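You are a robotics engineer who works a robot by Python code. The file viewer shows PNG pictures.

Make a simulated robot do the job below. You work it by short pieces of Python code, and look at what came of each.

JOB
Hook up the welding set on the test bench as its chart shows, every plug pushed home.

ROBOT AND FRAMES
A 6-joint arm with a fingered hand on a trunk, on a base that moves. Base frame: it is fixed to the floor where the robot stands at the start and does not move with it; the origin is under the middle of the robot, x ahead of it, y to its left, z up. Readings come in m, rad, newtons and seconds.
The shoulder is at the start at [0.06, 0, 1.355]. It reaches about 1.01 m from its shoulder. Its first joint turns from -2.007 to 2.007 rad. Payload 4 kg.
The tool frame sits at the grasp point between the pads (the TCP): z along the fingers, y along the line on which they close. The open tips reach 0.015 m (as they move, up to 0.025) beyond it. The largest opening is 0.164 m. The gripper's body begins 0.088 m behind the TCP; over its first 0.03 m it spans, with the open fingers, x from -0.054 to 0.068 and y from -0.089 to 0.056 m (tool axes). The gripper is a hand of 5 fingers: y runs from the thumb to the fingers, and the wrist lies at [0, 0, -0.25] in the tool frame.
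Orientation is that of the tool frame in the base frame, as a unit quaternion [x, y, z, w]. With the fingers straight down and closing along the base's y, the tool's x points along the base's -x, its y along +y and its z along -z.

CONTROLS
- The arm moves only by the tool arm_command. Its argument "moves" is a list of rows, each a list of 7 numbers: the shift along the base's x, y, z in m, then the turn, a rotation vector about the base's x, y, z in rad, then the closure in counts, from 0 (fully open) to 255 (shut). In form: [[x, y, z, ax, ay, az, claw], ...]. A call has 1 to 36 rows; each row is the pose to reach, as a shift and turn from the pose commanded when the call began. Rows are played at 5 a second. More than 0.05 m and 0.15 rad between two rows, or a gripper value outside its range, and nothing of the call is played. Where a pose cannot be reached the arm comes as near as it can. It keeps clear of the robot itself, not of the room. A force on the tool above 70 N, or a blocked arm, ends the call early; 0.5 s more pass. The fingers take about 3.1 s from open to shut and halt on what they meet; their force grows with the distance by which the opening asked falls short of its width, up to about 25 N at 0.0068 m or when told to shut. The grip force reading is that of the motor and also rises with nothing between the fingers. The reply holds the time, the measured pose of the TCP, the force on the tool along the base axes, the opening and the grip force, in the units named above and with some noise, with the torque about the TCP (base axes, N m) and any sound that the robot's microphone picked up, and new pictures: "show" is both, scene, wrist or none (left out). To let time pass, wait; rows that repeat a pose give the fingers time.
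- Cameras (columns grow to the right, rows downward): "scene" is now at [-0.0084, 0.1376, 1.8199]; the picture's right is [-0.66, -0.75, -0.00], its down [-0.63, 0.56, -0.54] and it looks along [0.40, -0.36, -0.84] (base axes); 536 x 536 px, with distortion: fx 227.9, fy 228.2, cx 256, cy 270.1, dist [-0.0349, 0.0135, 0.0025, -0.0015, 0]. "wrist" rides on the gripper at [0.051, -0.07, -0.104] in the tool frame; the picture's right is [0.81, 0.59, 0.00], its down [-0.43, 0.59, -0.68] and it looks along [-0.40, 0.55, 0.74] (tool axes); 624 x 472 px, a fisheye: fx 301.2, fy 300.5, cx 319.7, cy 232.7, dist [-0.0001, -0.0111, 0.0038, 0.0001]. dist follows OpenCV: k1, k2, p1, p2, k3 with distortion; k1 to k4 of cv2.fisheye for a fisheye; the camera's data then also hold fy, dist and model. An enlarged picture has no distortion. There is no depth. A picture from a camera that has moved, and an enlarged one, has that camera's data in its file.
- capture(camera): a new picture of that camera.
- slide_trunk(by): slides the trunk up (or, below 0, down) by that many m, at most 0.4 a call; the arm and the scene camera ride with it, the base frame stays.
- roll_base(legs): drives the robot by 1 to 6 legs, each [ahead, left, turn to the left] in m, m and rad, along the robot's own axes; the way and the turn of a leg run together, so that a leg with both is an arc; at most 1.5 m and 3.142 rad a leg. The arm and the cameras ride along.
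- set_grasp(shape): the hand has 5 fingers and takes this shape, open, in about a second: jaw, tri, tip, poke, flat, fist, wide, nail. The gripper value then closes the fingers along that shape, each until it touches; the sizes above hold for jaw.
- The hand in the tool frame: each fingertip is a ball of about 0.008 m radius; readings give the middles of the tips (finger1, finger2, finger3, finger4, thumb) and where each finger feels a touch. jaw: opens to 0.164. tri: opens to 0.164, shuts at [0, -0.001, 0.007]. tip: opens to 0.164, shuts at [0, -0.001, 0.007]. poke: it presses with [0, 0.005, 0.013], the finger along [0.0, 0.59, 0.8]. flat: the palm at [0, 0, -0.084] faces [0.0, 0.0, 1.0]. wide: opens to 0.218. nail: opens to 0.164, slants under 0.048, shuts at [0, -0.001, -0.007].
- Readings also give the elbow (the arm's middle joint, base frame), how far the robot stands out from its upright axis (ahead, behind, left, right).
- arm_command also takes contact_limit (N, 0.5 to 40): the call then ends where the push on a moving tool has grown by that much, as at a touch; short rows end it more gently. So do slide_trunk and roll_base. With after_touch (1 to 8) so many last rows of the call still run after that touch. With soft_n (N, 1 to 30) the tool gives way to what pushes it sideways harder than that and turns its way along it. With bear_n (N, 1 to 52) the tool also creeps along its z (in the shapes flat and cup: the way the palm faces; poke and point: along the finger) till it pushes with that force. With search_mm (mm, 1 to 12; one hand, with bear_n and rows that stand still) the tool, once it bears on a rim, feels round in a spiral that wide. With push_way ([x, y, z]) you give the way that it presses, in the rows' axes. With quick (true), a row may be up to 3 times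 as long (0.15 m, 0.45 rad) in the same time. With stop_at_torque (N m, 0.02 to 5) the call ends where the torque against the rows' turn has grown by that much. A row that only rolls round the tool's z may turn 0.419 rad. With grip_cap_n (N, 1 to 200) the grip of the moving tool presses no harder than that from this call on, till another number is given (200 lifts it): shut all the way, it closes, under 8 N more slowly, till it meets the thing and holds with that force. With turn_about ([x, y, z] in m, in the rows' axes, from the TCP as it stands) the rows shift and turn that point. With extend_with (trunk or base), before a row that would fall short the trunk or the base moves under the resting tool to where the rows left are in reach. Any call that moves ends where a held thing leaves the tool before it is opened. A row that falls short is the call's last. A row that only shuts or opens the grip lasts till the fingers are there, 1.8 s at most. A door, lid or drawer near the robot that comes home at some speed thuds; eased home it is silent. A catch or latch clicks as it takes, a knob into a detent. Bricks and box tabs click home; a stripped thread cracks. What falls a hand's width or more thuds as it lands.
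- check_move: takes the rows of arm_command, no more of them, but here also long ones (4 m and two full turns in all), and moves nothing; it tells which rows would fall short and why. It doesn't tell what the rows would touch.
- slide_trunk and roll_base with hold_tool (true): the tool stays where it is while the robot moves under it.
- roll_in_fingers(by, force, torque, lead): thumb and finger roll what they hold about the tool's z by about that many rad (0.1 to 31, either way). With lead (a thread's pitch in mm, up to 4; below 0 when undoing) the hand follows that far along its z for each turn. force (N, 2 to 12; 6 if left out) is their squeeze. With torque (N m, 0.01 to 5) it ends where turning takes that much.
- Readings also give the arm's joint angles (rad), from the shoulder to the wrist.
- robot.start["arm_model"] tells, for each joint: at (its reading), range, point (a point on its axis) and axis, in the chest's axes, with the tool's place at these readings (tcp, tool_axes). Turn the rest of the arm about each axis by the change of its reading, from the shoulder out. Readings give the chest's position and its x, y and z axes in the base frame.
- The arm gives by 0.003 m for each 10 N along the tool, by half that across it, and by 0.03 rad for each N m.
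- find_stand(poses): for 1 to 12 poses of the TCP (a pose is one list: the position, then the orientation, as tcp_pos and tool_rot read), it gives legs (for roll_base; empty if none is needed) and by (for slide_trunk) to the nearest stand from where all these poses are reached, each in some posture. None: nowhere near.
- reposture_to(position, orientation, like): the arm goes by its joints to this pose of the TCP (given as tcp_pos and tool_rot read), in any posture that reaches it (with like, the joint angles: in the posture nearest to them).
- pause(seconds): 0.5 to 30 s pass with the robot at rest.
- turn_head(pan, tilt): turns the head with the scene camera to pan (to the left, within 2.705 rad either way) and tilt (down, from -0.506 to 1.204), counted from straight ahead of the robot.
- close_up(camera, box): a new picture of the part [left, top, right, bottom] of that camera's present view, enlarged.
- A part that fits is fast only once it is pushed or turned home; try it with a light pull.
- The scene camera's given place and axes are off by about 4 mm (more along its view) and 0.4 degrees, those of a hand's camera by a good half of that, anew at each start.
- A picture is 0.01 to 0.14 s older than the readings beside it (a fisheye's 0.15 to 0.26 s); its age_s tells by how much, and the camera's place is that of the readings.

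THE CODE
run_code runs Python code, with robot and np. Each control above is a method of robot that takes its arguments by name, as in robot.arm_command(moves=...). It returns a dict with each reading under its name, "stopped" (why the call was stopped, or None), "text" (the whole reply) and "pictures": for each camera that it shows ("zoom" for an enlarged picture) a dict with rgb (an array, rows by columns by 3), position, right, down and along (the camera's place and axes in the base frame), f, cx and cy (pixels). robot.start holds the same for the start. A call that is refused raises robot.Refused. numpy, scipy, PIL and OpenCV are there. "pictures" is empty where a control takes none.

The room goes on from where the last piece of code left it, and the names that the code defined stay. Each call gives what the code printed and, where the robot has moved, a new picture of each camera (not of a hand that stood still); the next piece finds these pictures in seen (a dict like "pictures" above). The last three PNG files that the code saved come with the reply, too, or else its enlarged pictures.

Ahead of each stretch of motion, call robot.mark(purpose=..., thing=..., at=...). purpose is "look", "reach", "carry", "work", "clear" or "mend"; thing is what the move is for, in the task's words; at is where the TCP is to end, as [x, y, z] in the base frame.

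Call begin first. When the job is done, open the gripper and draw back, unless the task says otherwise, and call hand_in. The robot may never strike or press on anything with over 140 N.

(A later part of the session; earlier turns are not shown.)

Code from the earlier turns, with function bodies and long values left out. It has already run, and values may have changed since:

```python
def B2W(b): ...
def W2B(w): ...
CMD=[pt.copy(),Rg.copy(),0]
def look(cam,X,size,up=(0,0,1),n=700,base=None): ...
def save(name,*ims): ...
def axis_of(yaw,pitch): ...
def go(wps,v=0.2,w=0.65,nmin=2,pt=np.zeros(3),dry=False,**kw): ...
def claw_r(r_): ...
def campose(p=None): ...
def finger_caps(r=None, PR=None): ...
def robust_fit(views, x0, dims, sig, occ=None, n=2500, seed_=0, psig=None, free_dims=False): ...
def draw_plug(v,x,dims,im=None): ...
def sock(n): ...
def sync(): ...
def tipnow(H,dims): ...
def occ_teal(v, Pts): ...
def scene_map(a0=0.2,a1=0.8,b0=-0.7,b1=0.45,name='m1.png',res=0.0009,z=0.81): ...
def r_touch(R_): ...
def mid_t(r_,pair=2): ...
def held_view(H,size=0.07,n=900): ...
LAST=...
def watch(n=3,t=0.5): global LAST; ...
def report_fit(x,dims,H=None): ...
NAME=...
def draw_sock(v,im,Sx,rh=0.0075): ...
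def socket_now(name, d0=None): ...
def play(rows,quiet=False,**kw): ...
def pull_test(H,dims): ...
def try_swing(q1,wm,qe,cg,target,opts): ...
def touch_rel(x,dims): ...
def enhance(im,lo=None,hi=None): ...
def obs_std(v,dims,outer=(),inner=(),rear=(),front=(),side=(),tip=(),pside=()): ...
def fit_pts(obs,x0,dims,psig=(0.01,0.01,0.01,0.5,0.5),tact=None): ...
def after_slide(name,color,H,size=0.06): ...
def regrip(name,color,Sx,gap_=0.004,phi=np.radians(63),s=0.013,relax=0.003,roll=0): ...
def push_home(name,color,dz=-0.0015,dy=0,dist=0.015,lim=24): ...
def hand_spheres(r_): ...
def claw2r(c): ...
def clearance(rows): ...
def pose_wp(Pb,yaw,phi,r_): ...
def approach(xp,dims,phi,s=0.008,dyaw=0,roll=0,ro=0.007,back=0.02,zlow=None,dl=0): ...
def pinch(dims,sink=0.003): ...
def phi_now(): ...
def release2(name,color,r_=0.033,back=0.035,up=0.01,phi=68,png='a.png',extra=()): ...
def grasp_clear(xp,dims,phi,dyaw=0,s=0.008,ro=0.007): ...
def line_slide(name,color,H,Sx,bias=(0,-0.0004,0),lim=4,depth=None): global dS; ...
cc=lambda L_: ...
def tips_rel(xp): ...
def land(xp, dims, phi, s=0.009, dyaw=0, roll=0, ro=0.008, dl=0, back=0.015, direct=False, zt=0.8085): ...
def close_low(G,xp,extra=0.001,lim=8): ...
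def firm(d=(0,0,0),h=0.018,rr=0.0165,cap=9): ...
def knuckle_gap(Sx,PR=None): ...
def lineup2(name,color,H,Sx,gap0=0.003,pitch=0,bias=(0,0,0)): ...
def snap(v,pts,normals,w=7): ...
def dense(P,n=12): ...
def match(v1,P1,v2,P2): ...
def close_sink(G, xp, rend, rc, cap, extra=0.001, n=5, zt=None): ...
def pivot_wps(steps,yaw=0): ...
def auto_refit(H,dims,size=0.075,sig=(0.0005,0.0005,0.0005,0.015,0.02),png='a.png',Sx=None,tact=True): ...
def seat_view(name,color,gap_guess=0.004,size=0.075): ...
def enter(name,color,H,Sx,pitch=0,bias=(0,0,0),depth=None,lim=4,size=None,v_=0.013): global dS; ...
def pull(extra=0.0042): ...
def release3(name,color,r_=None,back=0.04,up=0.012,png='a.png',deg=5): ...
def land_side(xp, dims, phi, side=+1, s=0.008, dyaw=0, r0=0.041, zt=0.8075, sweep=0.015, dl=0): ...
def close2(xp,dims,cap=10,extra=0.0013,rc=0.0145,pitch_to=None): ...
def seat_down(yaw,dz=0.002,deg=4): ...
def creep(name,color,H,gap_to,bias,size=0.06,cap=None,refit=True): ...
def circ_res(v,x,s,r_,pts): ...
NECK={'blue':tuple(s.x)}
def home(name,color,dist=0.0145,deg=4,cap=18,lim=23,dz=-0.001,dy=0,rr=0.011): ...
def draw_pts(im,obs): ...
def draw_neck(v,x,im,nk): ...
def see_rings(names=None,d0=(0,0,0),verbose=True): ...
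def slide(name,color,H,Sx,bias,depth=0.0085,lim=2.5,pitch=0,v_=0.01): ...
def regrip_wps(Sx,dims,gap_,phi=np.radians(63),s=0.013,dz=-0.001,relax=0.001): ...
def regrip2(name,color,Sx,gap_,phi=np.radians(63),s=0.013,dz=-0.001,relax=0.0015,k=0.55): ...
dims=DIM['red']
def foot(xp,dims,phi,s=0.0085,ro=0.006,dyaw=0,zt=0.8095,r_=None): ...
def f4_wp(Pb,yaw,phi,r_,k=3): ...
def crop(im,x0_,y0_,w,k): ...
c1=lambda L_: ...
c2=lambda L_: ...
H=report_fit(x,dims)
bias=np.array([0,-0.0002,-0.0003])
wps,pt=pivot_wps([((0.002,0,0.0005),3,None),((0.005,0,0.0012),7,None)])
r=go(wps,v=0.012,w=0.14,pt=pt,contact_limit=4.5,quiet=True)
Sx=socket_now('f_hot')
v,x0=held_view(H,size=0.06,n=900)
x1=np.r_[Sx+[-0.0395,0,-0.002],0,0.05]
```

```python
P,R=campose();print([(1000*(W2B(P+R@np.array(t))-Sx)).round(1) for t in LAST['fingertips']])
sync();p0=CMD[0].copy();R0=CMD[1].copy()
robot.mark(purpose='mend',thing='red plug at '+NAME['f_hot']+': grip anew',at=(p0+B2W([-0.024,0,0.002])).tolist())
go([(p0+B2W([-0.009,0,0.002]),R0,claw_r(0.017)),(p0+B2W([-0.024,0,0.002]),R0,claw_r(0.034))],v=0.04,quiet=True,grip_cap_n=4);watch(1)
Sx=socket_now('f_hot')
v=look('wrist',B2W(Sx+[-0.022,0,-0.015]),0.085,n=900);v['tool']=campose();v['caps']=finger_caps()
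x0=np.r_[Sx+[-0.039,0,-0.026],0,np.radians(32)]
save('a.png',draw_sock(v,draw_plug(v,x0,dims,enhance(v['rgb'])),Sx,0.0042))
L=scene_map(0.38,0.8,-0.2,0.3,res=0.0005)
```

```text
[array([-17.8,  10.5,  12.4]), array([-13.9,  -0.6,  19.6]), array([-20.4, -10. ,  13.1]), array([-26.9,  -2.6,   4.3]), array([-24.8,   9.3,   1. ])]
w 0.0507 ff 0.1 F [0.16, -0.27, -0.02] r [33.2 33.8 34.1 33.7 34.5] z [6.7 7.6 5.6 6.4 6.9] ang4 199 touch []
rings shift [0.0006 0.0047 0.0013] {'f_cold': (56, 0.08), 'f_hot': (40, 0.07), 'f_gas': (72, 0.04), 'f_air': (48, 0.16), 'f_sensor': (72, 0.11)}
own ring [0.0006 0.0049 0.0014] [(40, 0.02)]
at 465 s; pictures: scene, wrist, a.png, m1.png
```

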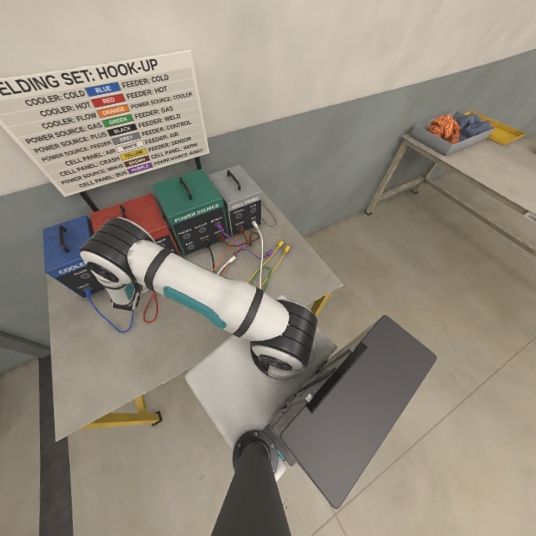

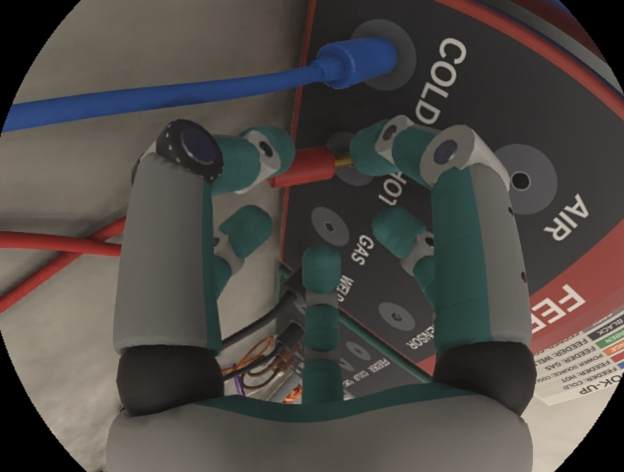

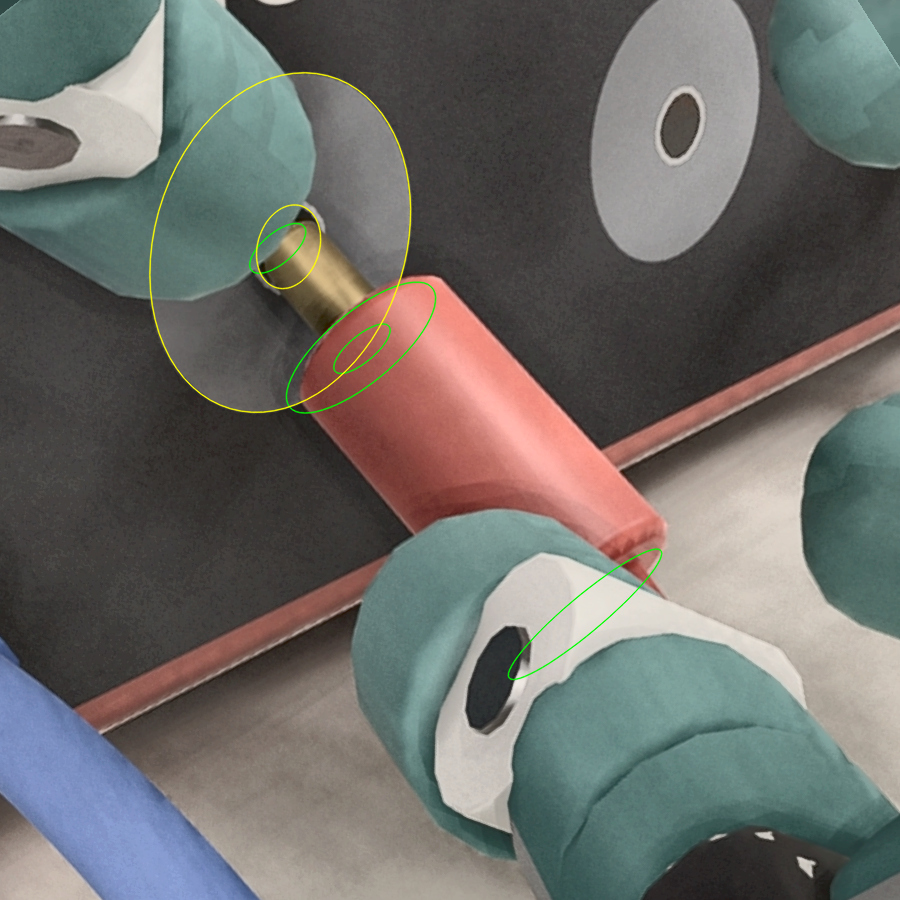

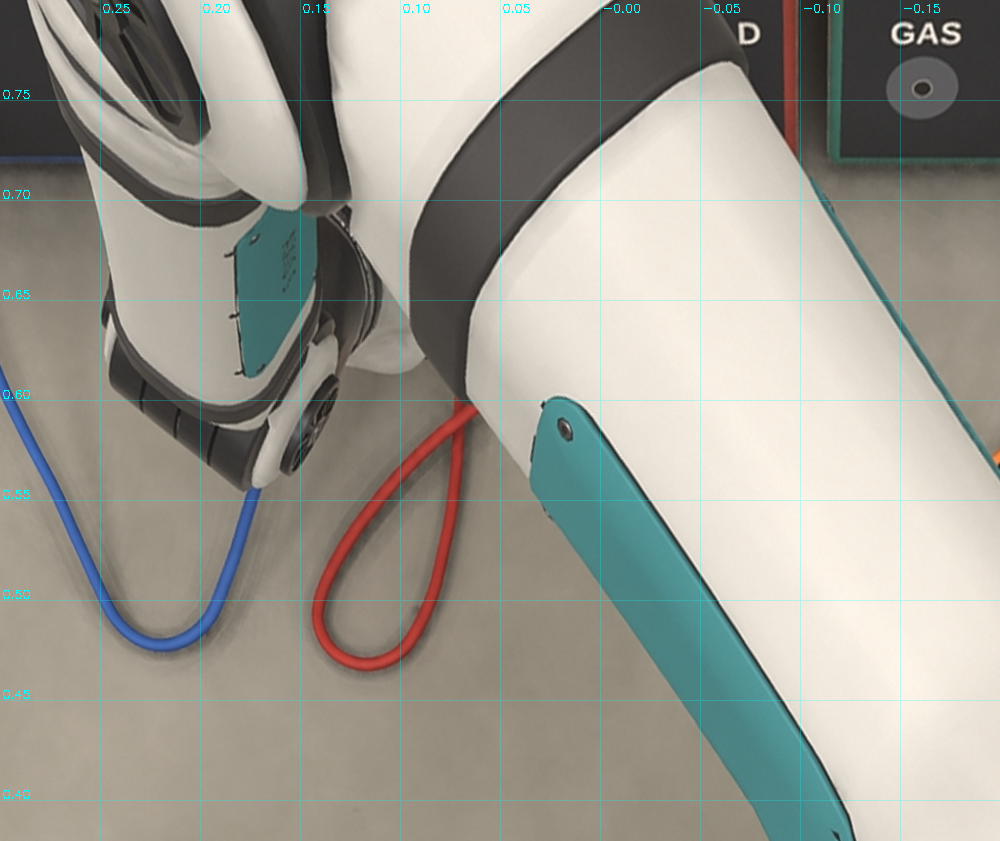

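```python
xl,_,ims=robust_fit([v],x0+[0,-0.001,0.001,0,0],dims,(0.0015,0.0015,0.0015,0.05,0.04),occ=occ_teal,psig=(0.005,0.005,0.005,0.2,0.2),n=3000)
tp=xl[:3]+0.048*W2B(axis_of(*xl[3:]));print('rear-S',xl[:3]-Sx,np.degrees(xl[3:]),'tip-S',tp-Sx)
save('a.png',draw_sock(v,draw_plug(v,xl,dims,enhance(ims[0])),Sx,0.0042))
dS=Sx-sock('f_hot');sync();print(W2B(CMD[0]+CMD[1]@mid_t(0.034))-Sx)
f=W2B(axis_of(*xl[3:]));l=np.cross([0,0,1],f);l/=np.linalg.norm(l);u=np.cross(f,l)
Mg=xl[:3]+0.0075*f-0.003*u-0.0015*l;print('Mg-S',Mg-Sx)
yw=np.degrees(xl[3])
wps=[pose_wp(Mg+[-0.012,0,0.004],yw,64,0.033),pose_wp(Mg,yw,70,0.0315)]
rows=go(wps,v=0.04,w=0.35,pt=mid_t(0.032),dry=True);print(clearance(rows)+[0,Sx[0]-0.714])
```

```text
n 45 med err mm 0.04
rear-S [-0.04   -0.0005 -0.0239] [-1.3284 28.9467] tip-S [ 0.002  -0.0014 -0.0007]
[-0.0573  0.0038 -0.0116]
Mg-S [-0.032  -0.0022 -0.0229]
rows 7 maxerr 9.530537534469171e-06 margins [1.4643 1.4049 0.8527 1.6184 0.3813 2.5573] min|q6| 0.7685271884701881 end [-0.4465  1.2216  1.6653  0.766  -1.0324  0.4447]
[[0.0305 0.0112]
 [0.0289 0.0112]
 [0.0263 0.01  ]
 [0.0233 0.0078]
 [0.0181 0.0057]
 [0.0127 0.0026]
 [0.0104 0.001 ]]
at 465 s; pictures: a.png
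```

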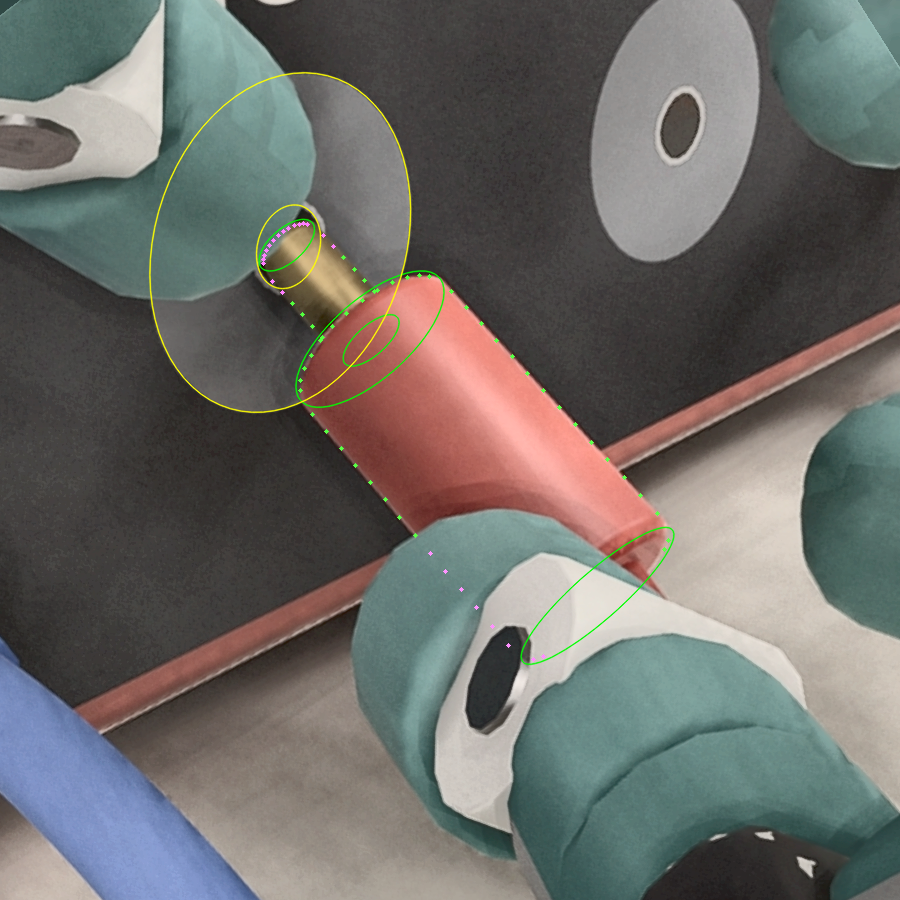

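```python
Mg=xl[:3]+0.0075*f-0.003*u-0.0008*l
wps=[pose_wp(Mg+[-0.012,0,0.004],yw,64,0.034),pose_wp(Mg+[-0.0005,0,0],yw,70,0.0315)]
robot.mark(purpose='mend',thing='red plug at '+NAME['f_hot']+': grip anew',at=wps[-1][0].tolist())
r=go(wps,v=0.035,w=0.35,pt=mid_t(0.032),quiet=True,grip_cap_n=4);watch(1)
Sx=socket_now('f_hot')
v=look('wrist',B2W(Sx+[-0.022,0,-0.015]),0.085,n=900);v['tool']=campose();v['caps']=finger_caps()
xl2,_,ims=robust_fit([v],xl+np.r_[Sx-sock('f_hot')-dS,0,0],dims,(0.001,0.001,0.001,0.04,0.03),occ=occ_teal,psig=(0.002,0.002,0.002,0.1,0.1),n=2000)
print('rear-S',xl2[:3]-Sx,np.degrees(xl2[3:]),'tip-S',xl2[:3]+0.048*W2B(axis_of(*xl2[3:]))-Sx);touch_rel(xl2,dims);print(knuckle_gap(Sx))
save('a.png',draw_sock(v,draw_plug(v,xl2,dims,enhance(ims[0])),Sx,0.0042))
```

```text
w 0.0464 ff 0.0 F [-0.29, 0.13, 0.08] r [32.1 31.5 30.5 31.6 30.7] z [6.3 6.  6.7 6.5 6.8] ang4 198 touch []
rings shift [-0.0015  0.0037  0.0002] {'f_cold': (53, 0.08), 'f_hot': (44, 0.07), 'f_gas': (41, 0.02), 'f_weld': (51, 0.06), 'f_air': (42, 0.17), 'f_sensor': (72, 0.08)}
own ring [-0.0016  0.0039  0.0003] [(44, 0.02)]
n 53 med err mm 0.03
rear-S [-0.0409  0.0005 -0.024 ] [-0.9897 29.5694] tip-S [ 0.0008 -0.0002 -0.0003]
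tips (s,l,u) [[33.9, 28.9, 20.7], [49.8, -0.6, 34.9], [33.7, -30.5, 20.3], [6.7, -20.1, -2.5], [7.5, 16.4, -2.4]]
touch (s,l,u) []
[ 9.7  3.3 10.7 22.7 21.4]
at 467 s; pictures: scene, wrist, a.png
```

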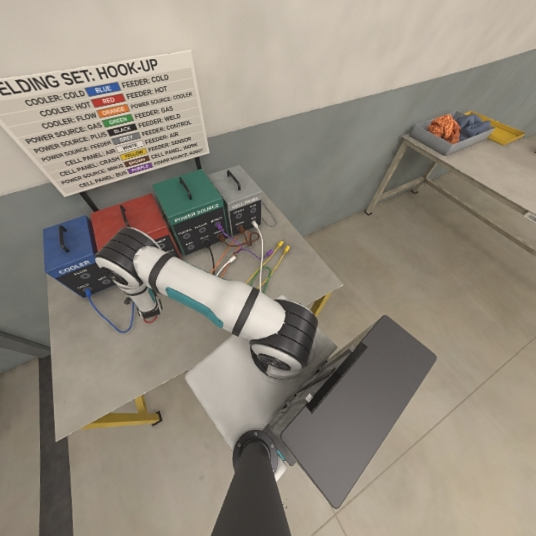

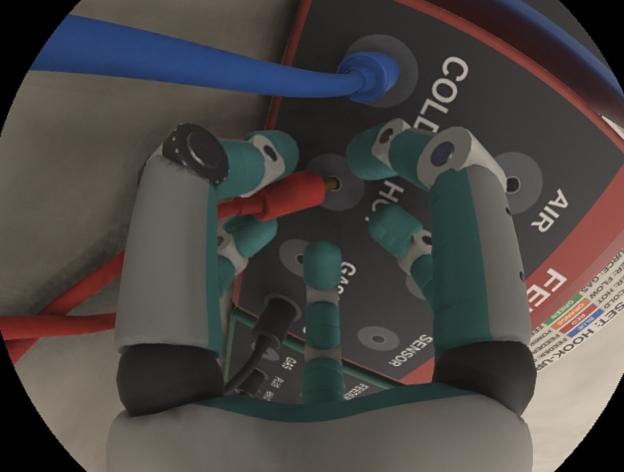

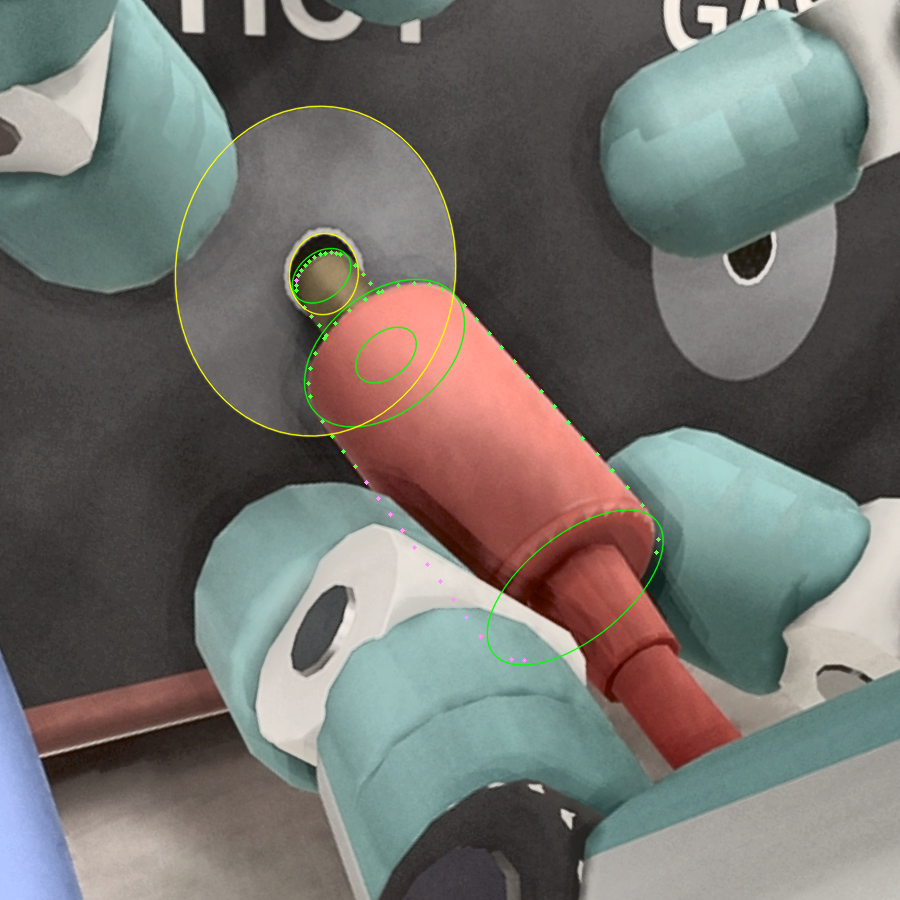

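```python
def close3(dims,cap=11,rc=0.0145,extra=(0,0,0)):
    sync();R=CMD[1];T=np.array(LAST['fingertips']);r0=np.hypot(T[3:,0],T[3:,1]).mean();rt=r_touch(dims[0])
    seq=[(r_,r_) for r_ in np.arange(r0-0.004,rt+0.001,-0.004)]+[(rt-0.001,rt-0.001),(rt-0.005,rt-0.003),(rt-0.009,rt-0.005),(rc,rt-0.0058),(rc,rt-0.006),(rc,rt-0.006)]
    rows=[np.r_[R@(mid_t(r0)-mid_t(re))+B2W(extra),0,0,0,claw_r(rc_)] for rc_,re in seq]
    play(rows,grip_cap_n=cap,quiet=True);watch(1)
dS=Sx-sock('f_hot')
close3(dims,cap=11,extra=(0.0005,0.0005,0))
Sx=socket_now('f_hot')
v=look('wrist',B2W(Sx+[-0.022,0,-0.015]),0.07,n=900);v['tool']=campose();v['caps']=finger_caps()
xl3,_,ims=robust_fit([v],xl2+np.r_[Sx-sock('f_hot')-dS,0,0],dims,(0.001,0.001,0.001,0.04,0.04),occ=occ_teal,psig=(0.002,0.002,0.002,0.1,0.1),n=2000)
print('rear-S',xl3[:3]-Sx,np.degrees(xl3[3:]),'tip-S',xl3[:3]+0.048*W2B(axis_of(*xl3[3:]))-Sx);touch_rel(xl3,dims);print(knuckle_gap(Sx))
save('a.png',draw_sock(v,draw_neck(v,xl3,draw_plug(v,xl3,dims,enhance(ims[0])),NECK['red']),Sx,0.0042))
```

```text
w 0.0266 ff 9.4 F [-2.09, 0.8, 0.15] r [ 8.9  9.5 10.6 23.5 20.8] z [2.6 2.9 3.1 4.8 4.9] ang4 194 touch [0, 0, 0, 1, 1]
rings shift [-0.0014  0.0036 -0.0004] {'f_cold': (55, 0.1), 'f_weld': (29, 0.08), 'f_air': (72, 0.09), 'f_sensor': (72, 0.06)}
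own ring [-0.0014  0.0039 -0.0002] [(15, 0.02)]
n 9 med err mm 0.04
rear-S [-0.0417 -0.002  -0.0216] [-0.735  22.1022] tip-S [ 0.0028 -0.0026 -0.0036]
tips (s,l,u) [[15.8, 10.7, 11.3], [22.4, 1.6, 18.4], [17.4, -8.7, 12.7], [5.4, -13.3, -3.2], [6.7, 14.6, -2.2]]
touch (s,l,u) [None, None, None, [5.2, -7.6, -2.0], [6.9, 8.8, -2.3]]
[19.7 16.3 18.9 24.1 22.9]
at 470 s; pictures: scene, wrist, a.png
```

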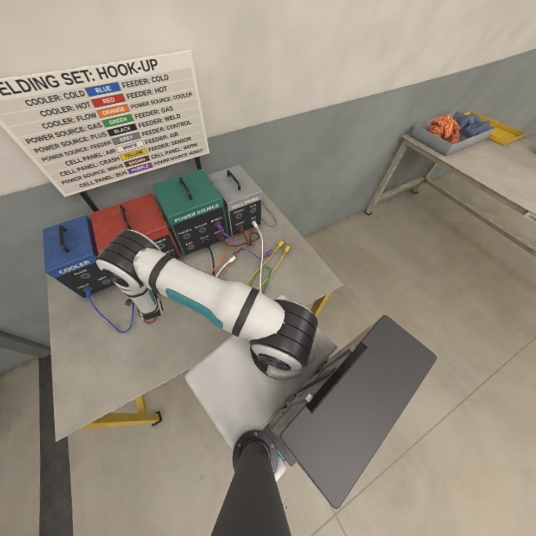

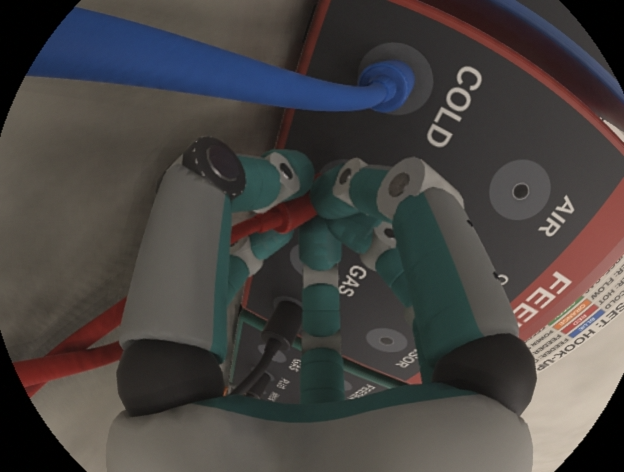

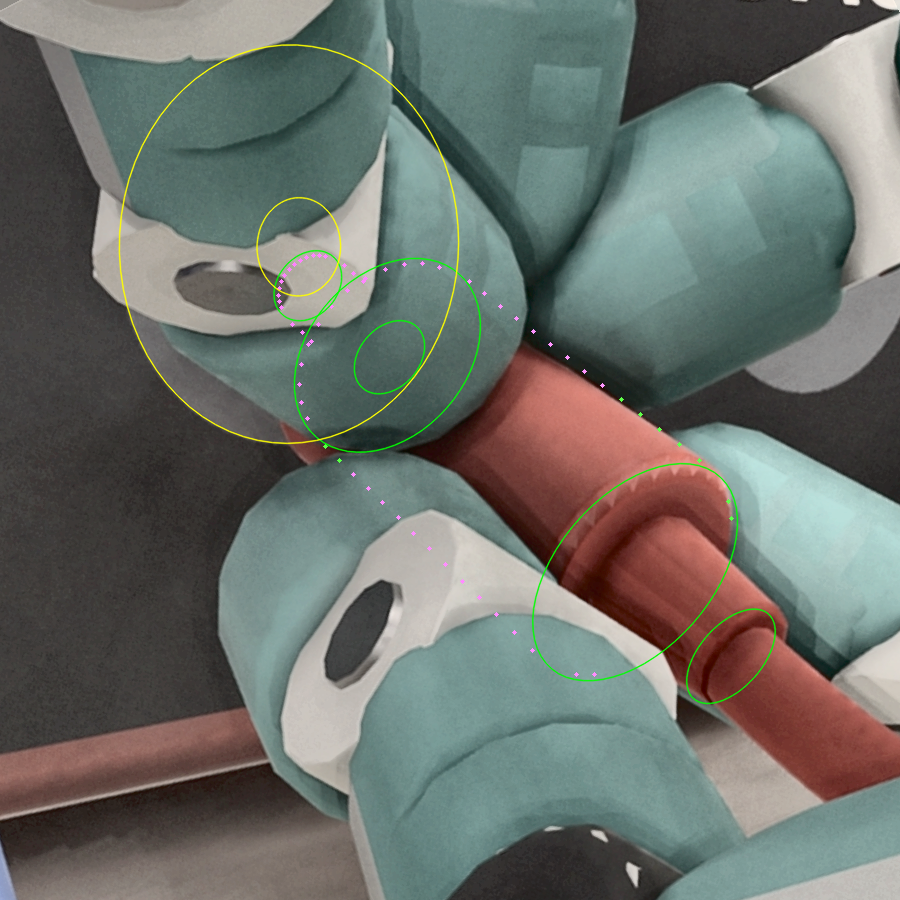

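```python
E=enhance(v['rgb']);save('a.png',crop(E,500,380,340,2),crop(E,230,360,170,4))
```

```text
at 470 s; pictures: a.png
```

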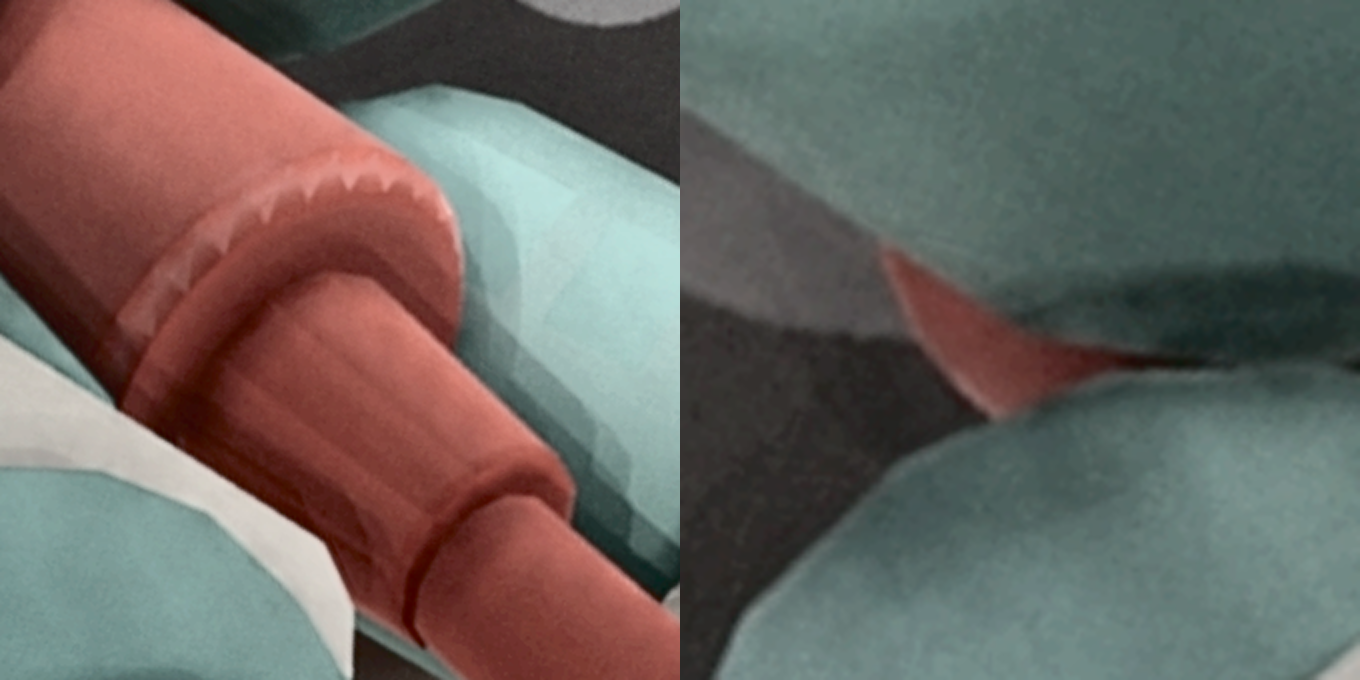

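```python
c1=lambda L_:[(500+p[0]/2,380+p[1]/2) for p in L_];c2=lambda L_:[(230+(p[0]-680)/4,360+p[1]/4) for p in L_]
outer=c1([(385,148),(340,147),(290,162),(235,195),(180,240),(135,295)])
inner=c1([(410,190),(375,182),(330,188),(275,215),(220,262),(170,320),(135,378),(440,218),(462,265),(460,320)])
front=c2([(880,245),(895,295),(918,338)])
side=snap(v,[(530,347),(560,366),(600,393),(640,420),(670,440)],(0.55,-0.83),w=6)+c2([(950,377),(985,412)])
neck=c1([(550,452),(520,455),(480,475),(440,515),(412,565),(403,612),(572,480),(572,515)])
obs=obs_std(v,dims,outer=outer,inner=inner,side=side)+[(v,('c',)+NECK['red'],neck),(v,('c',0.034-0.0012,0.009),front*2)]
for tact in (None,(-0.0018,0.0006)):
    x=fit_pts(obs,xl3,dims,tact=tact);H=report_fit(x,dims);touch_rel(x,dims);print('tip',x[:3]+0.048*W2B(axis_of(*x[3:]))-Sx)
save('a.png',draw_sock(v,draw_pts(draw_neck(v,x,draw_plug(v,x,dims,enhance(v['rgb'])),NECK['red']),obs),Sx,0.0042))
```

```text
rms 1.11 sd [0.0007 0.0006 0.0001 0.0104 0.0065]
plug [0.6713 0.0719 0.8337] [ 2.8855 20.3478] tips s [18.2 24.1 18.7  6.9  9.8] radial [13.  17.7 16.5 16.2 12.7] phi_eff 50
tips (s,l,u) [[18.2, 8.0, 10.1], [24.1, -1.2, 17.6], [18.7, -11.3, 12.0], [6.9, -15.6, -4.1], [9.8, 12.2, -3.7]]
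touch (s,l,u) [None, None, None, [6.9, -9.9, -3.1], [9.7, 6.4, -3.7]]
tip [ 0.0007  0.0021 -0.0044]
rms 1.10 sd [0.0005 0.0004 0.0001 0.0086 0.006 ]
plug [0.6713 0.0719 0.8337] [ 2.8769 20.3443] tips s [18.2 24.1 18.7  6.9  9.8] radial [12.9 17.7 16.5 16.2 12.7] phi_eff 50
tips (s,l,u) [[18.2, 8.0, 10.1], [24.1, -1.2, 17.6], [18.7, -11.3, 12.0], [6.9, -15.6, -4.1], [9.8, 12.2, -3.7]]
touch (s,l,u) [None, None, None, [6.9, -9.9, -3.1], [9.7, 6.4, -3.7]]
tip [ 0.0007  0.0021 -0.0044]
at 470 s; pictures: a.png
```

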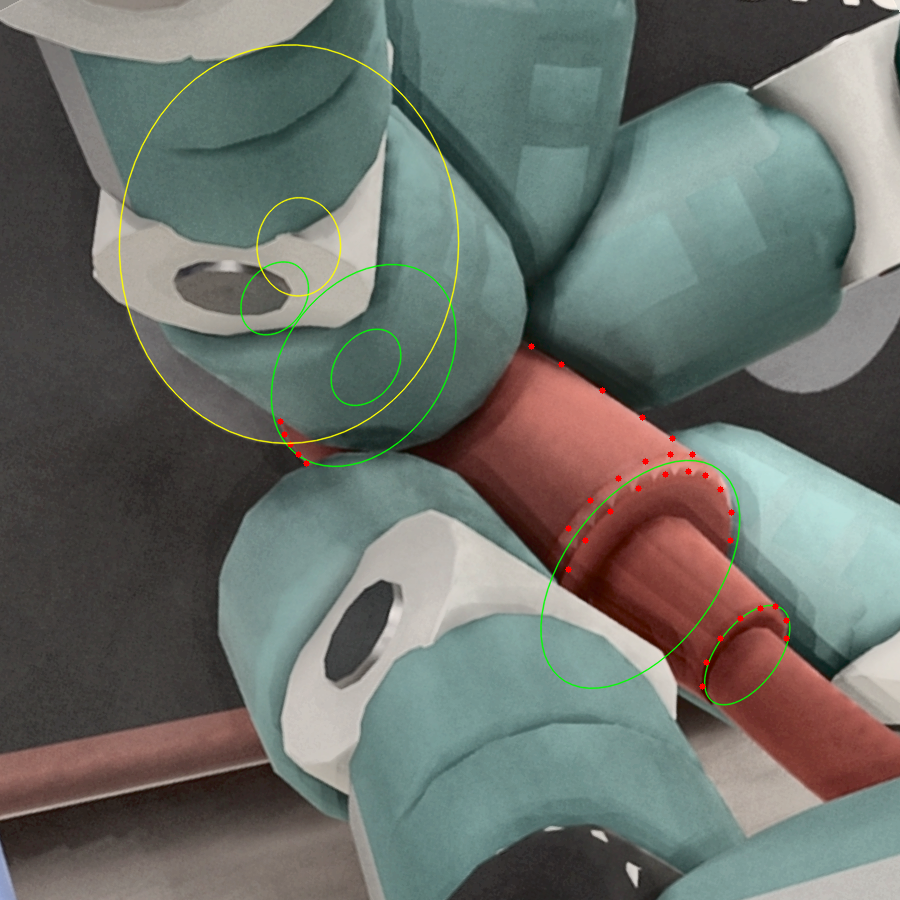

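```python
dS=np.array([-0.0003,0.0045,0.0012]);Sx=sock('f_hot')+dS;bias=np.array([0,-0.0002,-0.0002])
lineup2('f_hot','red',H,Sx,gap0=0.0042,pitch=1,bias=bias)
Sx=socket_now('f_hot');print('e',tipnow(H,dims)-Sx-bias,knuckle_gap(Sx),phi_now())
v,x0=held_view(H,size=0.06,n=1000);E=enhance(v['rgb'])
save('a.png',draw_sock(v,draw_neck(v,x0,draw_plug(v,x0,dims,E),NECK['red']),Sx,0.0042));save('b.png',crop(E,620,400,380,2),crop(E,180,440,190,4))
```

```text
finger gaps at lineup [22.7 14.1 22.2 33.8 30.8]
w 0.0267 ff 11.2 F [-0.22, 0.15, -0.16] r [ 7.7  8.8  9.7 23.7 20.8] z [2.6 2.5 3.3 4.7 4.9] ang4 193 touch [0, 0, 0, 1, 1]
rings shift [-0.0007  0.0046  0.002 ] {'f_cold': (55, 0.3), 'f_weld': (26, 0.27), 'f_air': (72, 0.08), 'f_sensor': (72, 0.06)}
own ring [-0.0007  0.0051  0.0023] [(26, 0.02)]
e [-0.0028  0.0004  0.0017] [21.3 13.2 21.4 32.5 29.4] 50.4494309038578
at 472 s; pictures: scene, wrist, a.png, b.png
```

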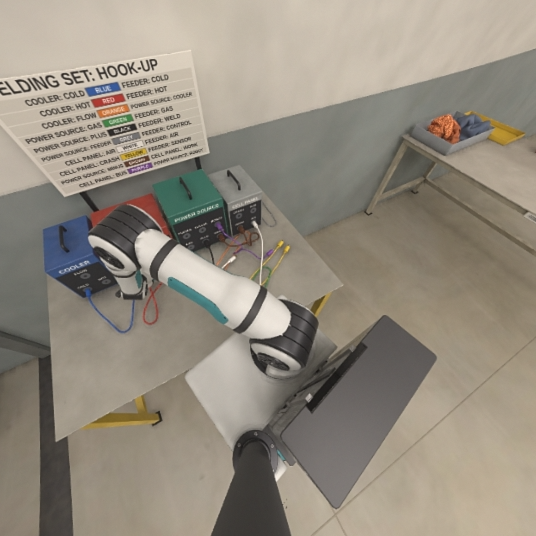

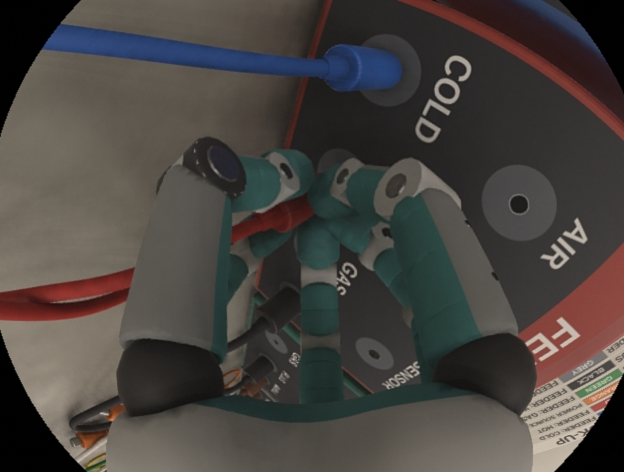

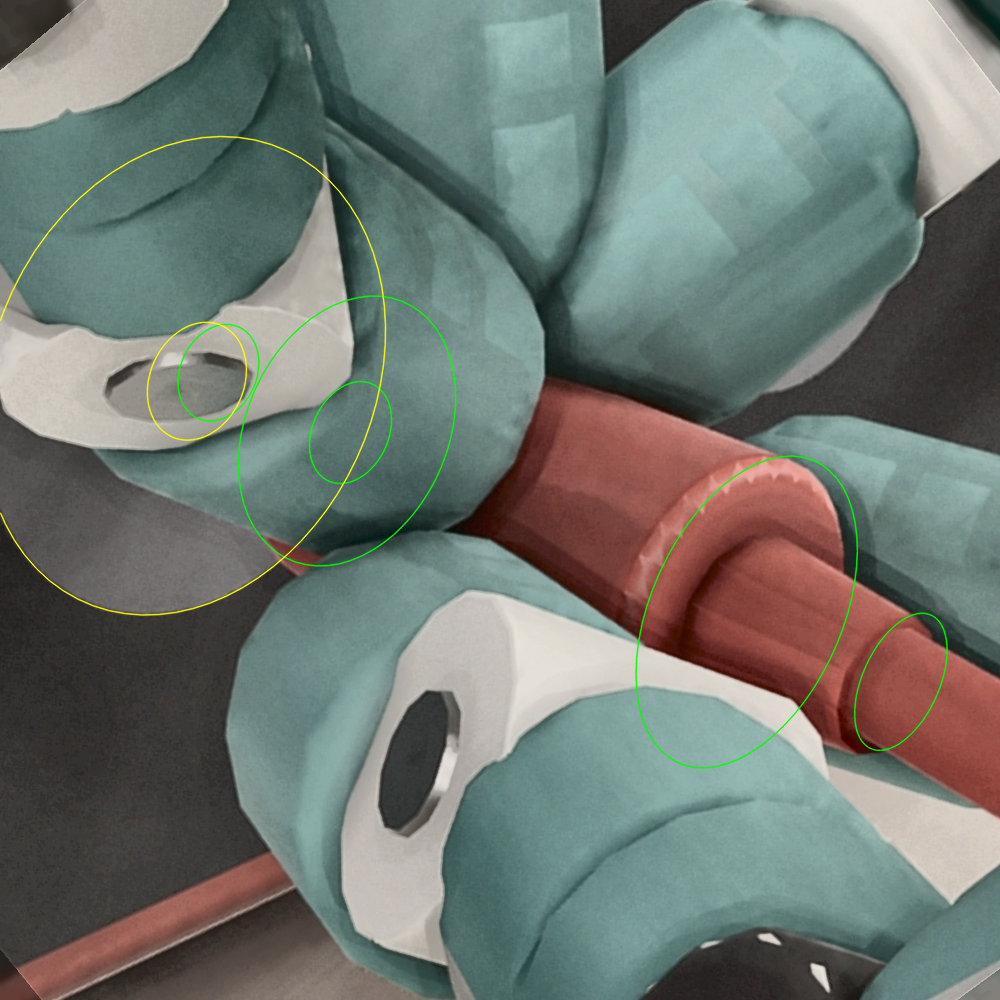

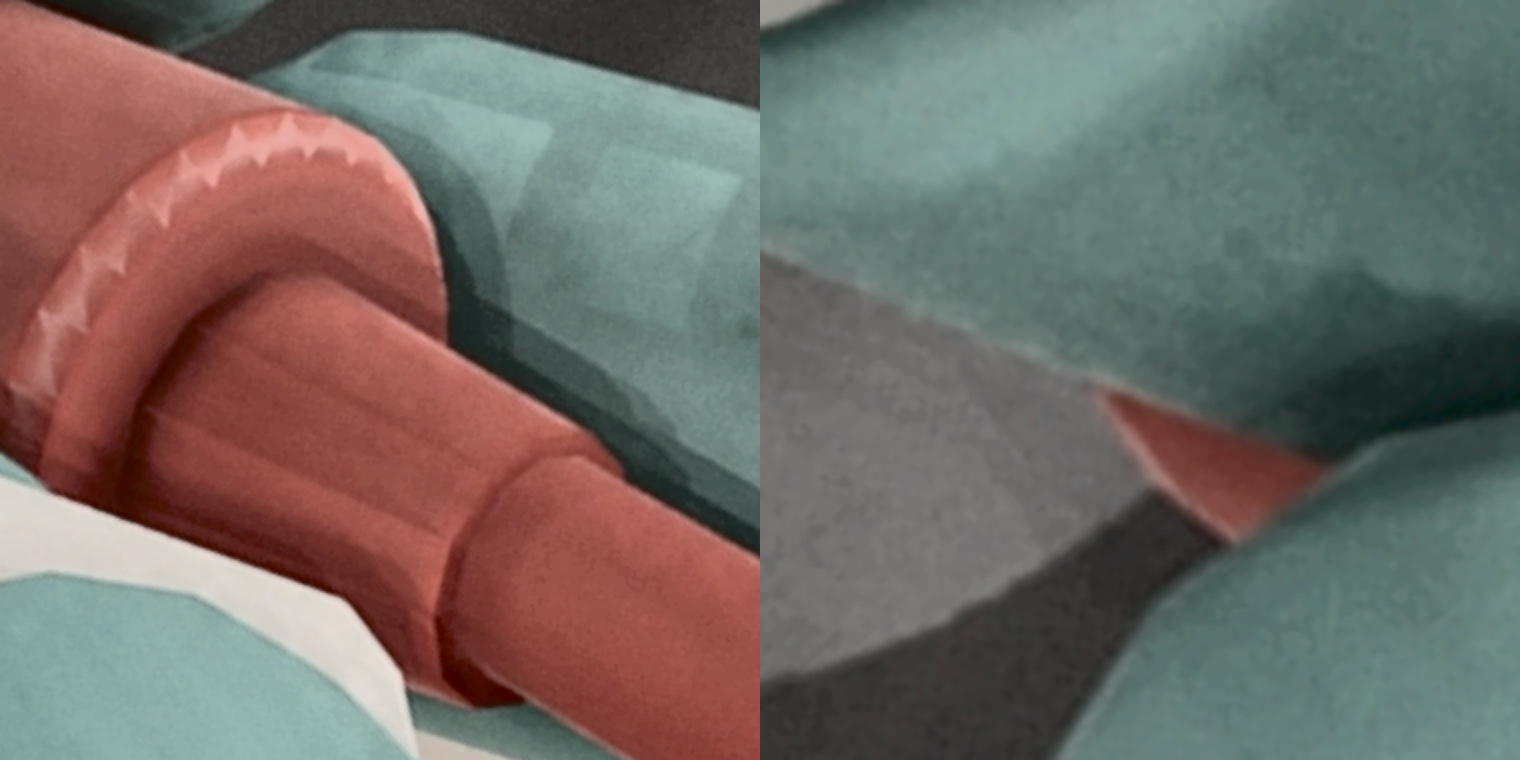

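```python
def refit(v,x0,dims,color,org1,org2,outer,inner,neck,front,side_main,side_c2=(),side_c1=(),nrm=(0.4,-1),w1=760,tact=(-0.0018,0.0006),k1=2,k2=4):
    c1=lambda L_:[(org1[0]+p[0]/k1,org1[1]+p[1]/k1) for p in L_];c2=lambda L_:[(org2[0]+(p[0]-w1)/k2,org2[1]+p[1]/k2) for p in L_]
    side=(snap(v,side_main,nrm,w=6) if len(side_main) else [])+c2(side_c2)+c1(side_c1)
    obs=obs_std(v,dims,outer=c1(outer),inner=c1(inner),side=side)
    if len(neck):obs+=[(v,('c',)+NECK[color],c1(neck))]
    if len(front):obs+=[(v,('c',dims[1]-0.0012,dims[0]),c2(front)*2)]
    x=fit_pts(obs,x0,dims,tact=tact);H=report_fit(x,dims);touch_rel(x,dims);print('tip-S',x[:3]+(dims[1]+dims[3])*W2B(axis_of(*x[3:]))-Sx)
    im=draw_plug(v,x,dims,enhance(v['rgb']))
    if color in NECK:im=draw_neck(v,x,im,NECK[color])
    save('a.png',draw_sock(v,draw_pts(im,obs),Sx,dims[2]+0.0008));return x,H
x,H=refit(v,x0,dims,'red',(620,400),(180,440),
 outer=[(320,113),(275,110),(230,121),(180,148),(130,190),(80,245),(40,305),(12,370)],
 inner=[(355,163),(310,153),(260,163),(212,186),(165,222),(120,275),(82,335),(55,400),(42,460),(400,190),(432,235),(445,300)],
 neck=[(580,433),(535,445),(495,480),(462,530),(440,585),(436,645),(450,695),(480,708),(612,455)],
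 front=[(1095,392),(1118,440),(1150,487)],side_c2=[(1190,520),(1225,543)],
 side_main=[(570,381),(610,396),(660,414),(710,432),(750,448)])
```

```text
rms 1.10 sd [0.0005 0.0005 0.0003 0.0084 0.0065]
plug [0.6649 0.0749 0.8583] [-2.3297 -1.0731] tips s [18.2 23.5 18.8  8.2 10.1] radial [12.3 18.  15.8 17.6 11.7] phi_eff 52
tips (s,l,u) [[18.2, 6.0, 10.7], [23.5, -2.1, 17.9], [18.8, -11.3, 11.0], [8.2, -17.0, -4.3], [10.1, 11.2, -3.5]]
touch (s,l,u) [None, None, None, [7.7, -11.4, -3.4], [10.2, 5.6, -2.5]]
tip-S [-0.0035 -0.0003  0.0001]
at 472 s; pictures: a.png
```

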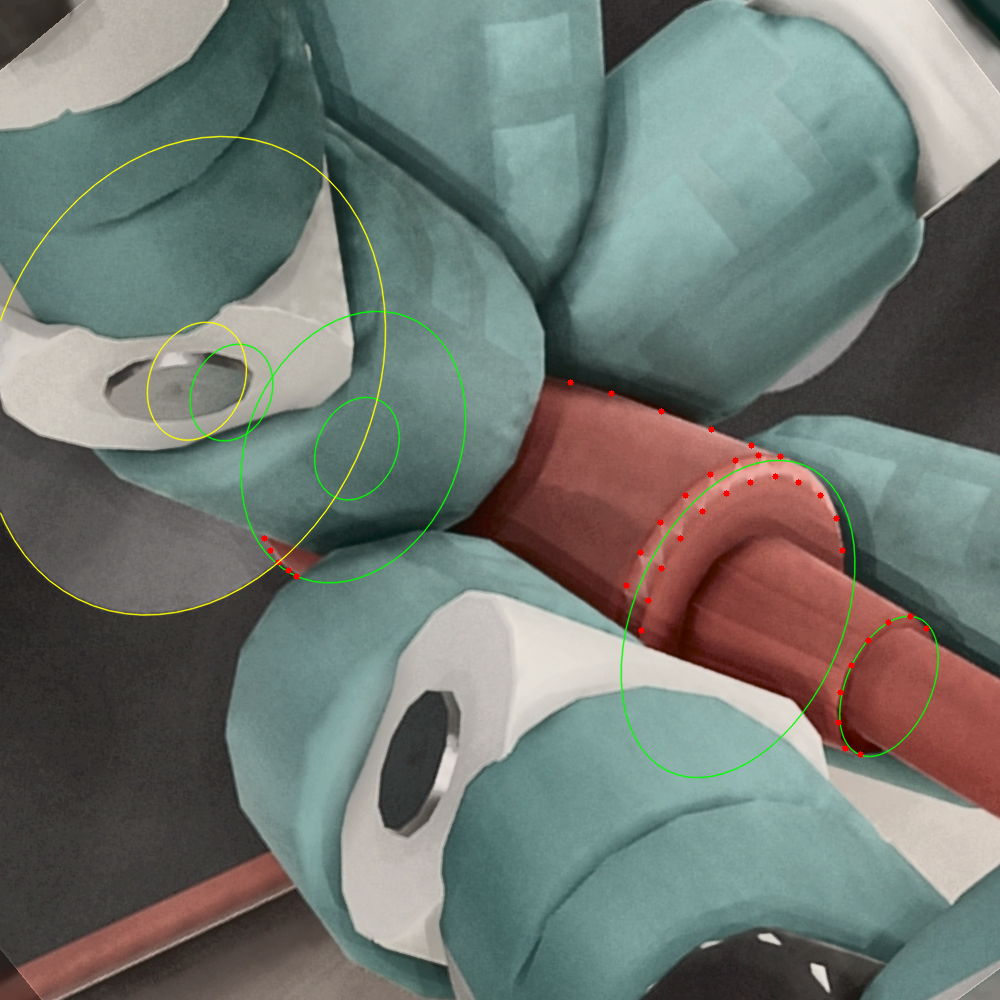

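```python
dS=Sx-sock('f_hot');bias=np.zeros(3)
Sx,v=slide('f_hot','red',H,Sx,bias,depth=0.0085,lim=3.0,pitch=0)
```

```text
STOPPED stopped in row 7: the force on the tool changed by as much as was asked; the commanded pose now lies on the row's line, as far along as the tool got
e [-0.0035 -0.0003  0.0001] F [-0.3603 -0.6929 -0.8   ]
w 0.0266 ff 10.7 F [-0.65, -0.5, -0.56] r [ 7.7  8.6 10.3 23.7 20.8] z [2.6 2.2 3.  4.7 4.9] ang4 193 touch [0, 0, 0, 1, 1]
rings shift [0.0002 0.0039 0.0023] {'f_cold': (55, 0.28), 'f_weld': (40, 0.23), 'f_air': (72, 0.08), 'f_sensor': (72, 0.05)}
own ring [0.0002 0.0044 0.0026] [(17, 0.02)]
tip-S if unmoved in hand [0.0052 0.0002 0.0003] finger gaps [12.6  5.  13.1 23.8 20.7]
at 475 s; pictures: scene, wrist, a.png
```

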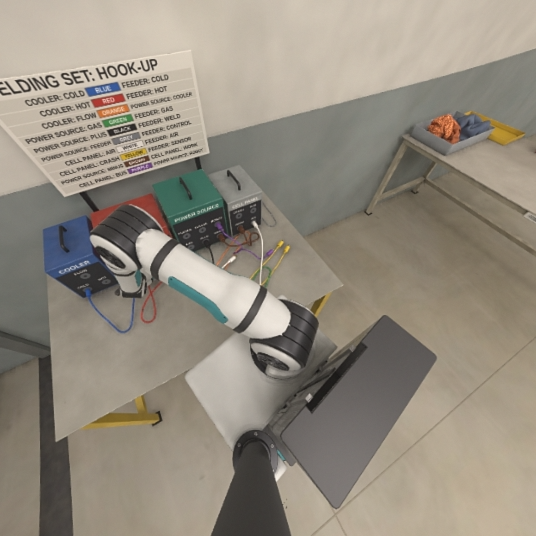

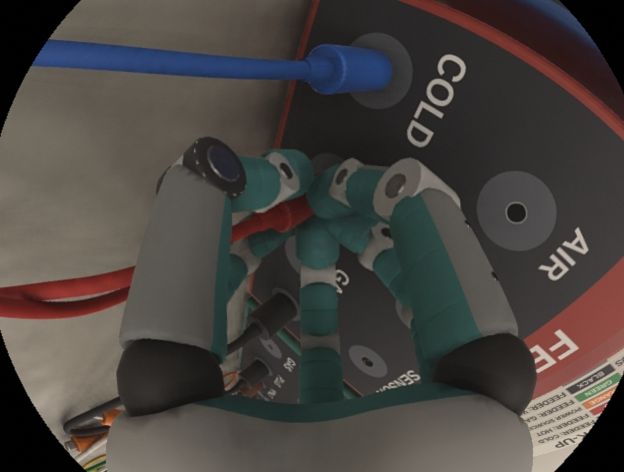

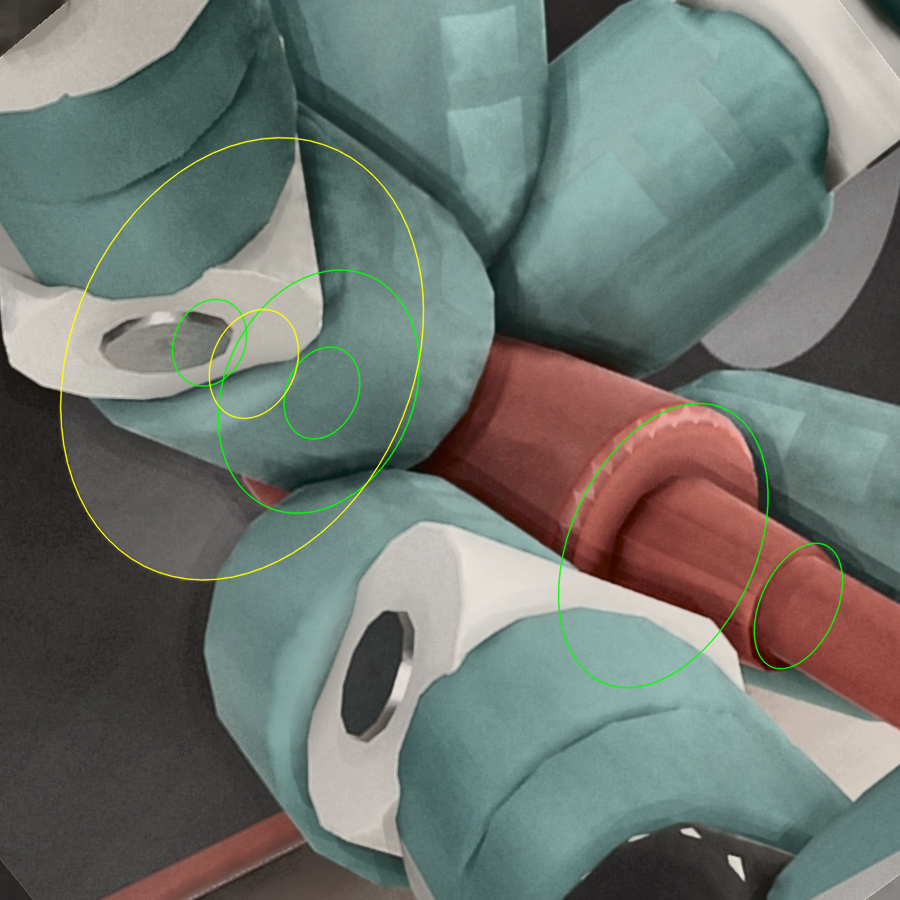

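```python
dS=Sx-sock('f_hot')
wps,pt=pivot_wps([((0.0025,0,0),2,None),((0.0055,0,0),5,None)])
r=go(wps,v=0.012,w=0.12,pt=pt,contact_limit=6,quiet=True);print(W2B(r['wrist_force']))
if r['stopped']:sync()
watch(1);Sx=socket_now('f_hot')
v,x0=held_view(H,size=0.06,n=900);print(knuckle_gap(Sx),phi_now(),x0[:3]-Sx)
x1=np.r_[x0[:3],np.arctan2(Sx[1]-x0[1],0.04),np.arctan2(Sx[2]-x0[2],0.04)]
save('a.png',draw_sock(v,draw_neck(v,x1,draw_plug(v,x1,dims,enhance(v['rgb'])),NECK['red']),Sx,0.0042))
```

```text
[-3.9963 -1.3855 -2.    ]
w 0.0266 ff 11.0 F [-3.91, 0.07, -1.44] r [ 9.6  6.6 10.3 23.7 20.8] z [1.6 2.1 3.  4.7 4.9] ang4 193 touch [0, 0, 0, 1, 1]
rings shift [-0.0009  0.005   0.0021] {'f_cold': (54, 0.2), 'f_weld': (51, 0.1), 'f_air': (72, 0.06), 'f_sensor': (72, 0.09)}
own ring [-0.0008  0.0053  0.0023] [(16, 0.02)]
[11.6  5.9 10.9 20.3 17.5] 55.081845664964234 [-0.0397  0.0019 -0.0006]
at 476 s; pictures: scene, wrist, a.png
```

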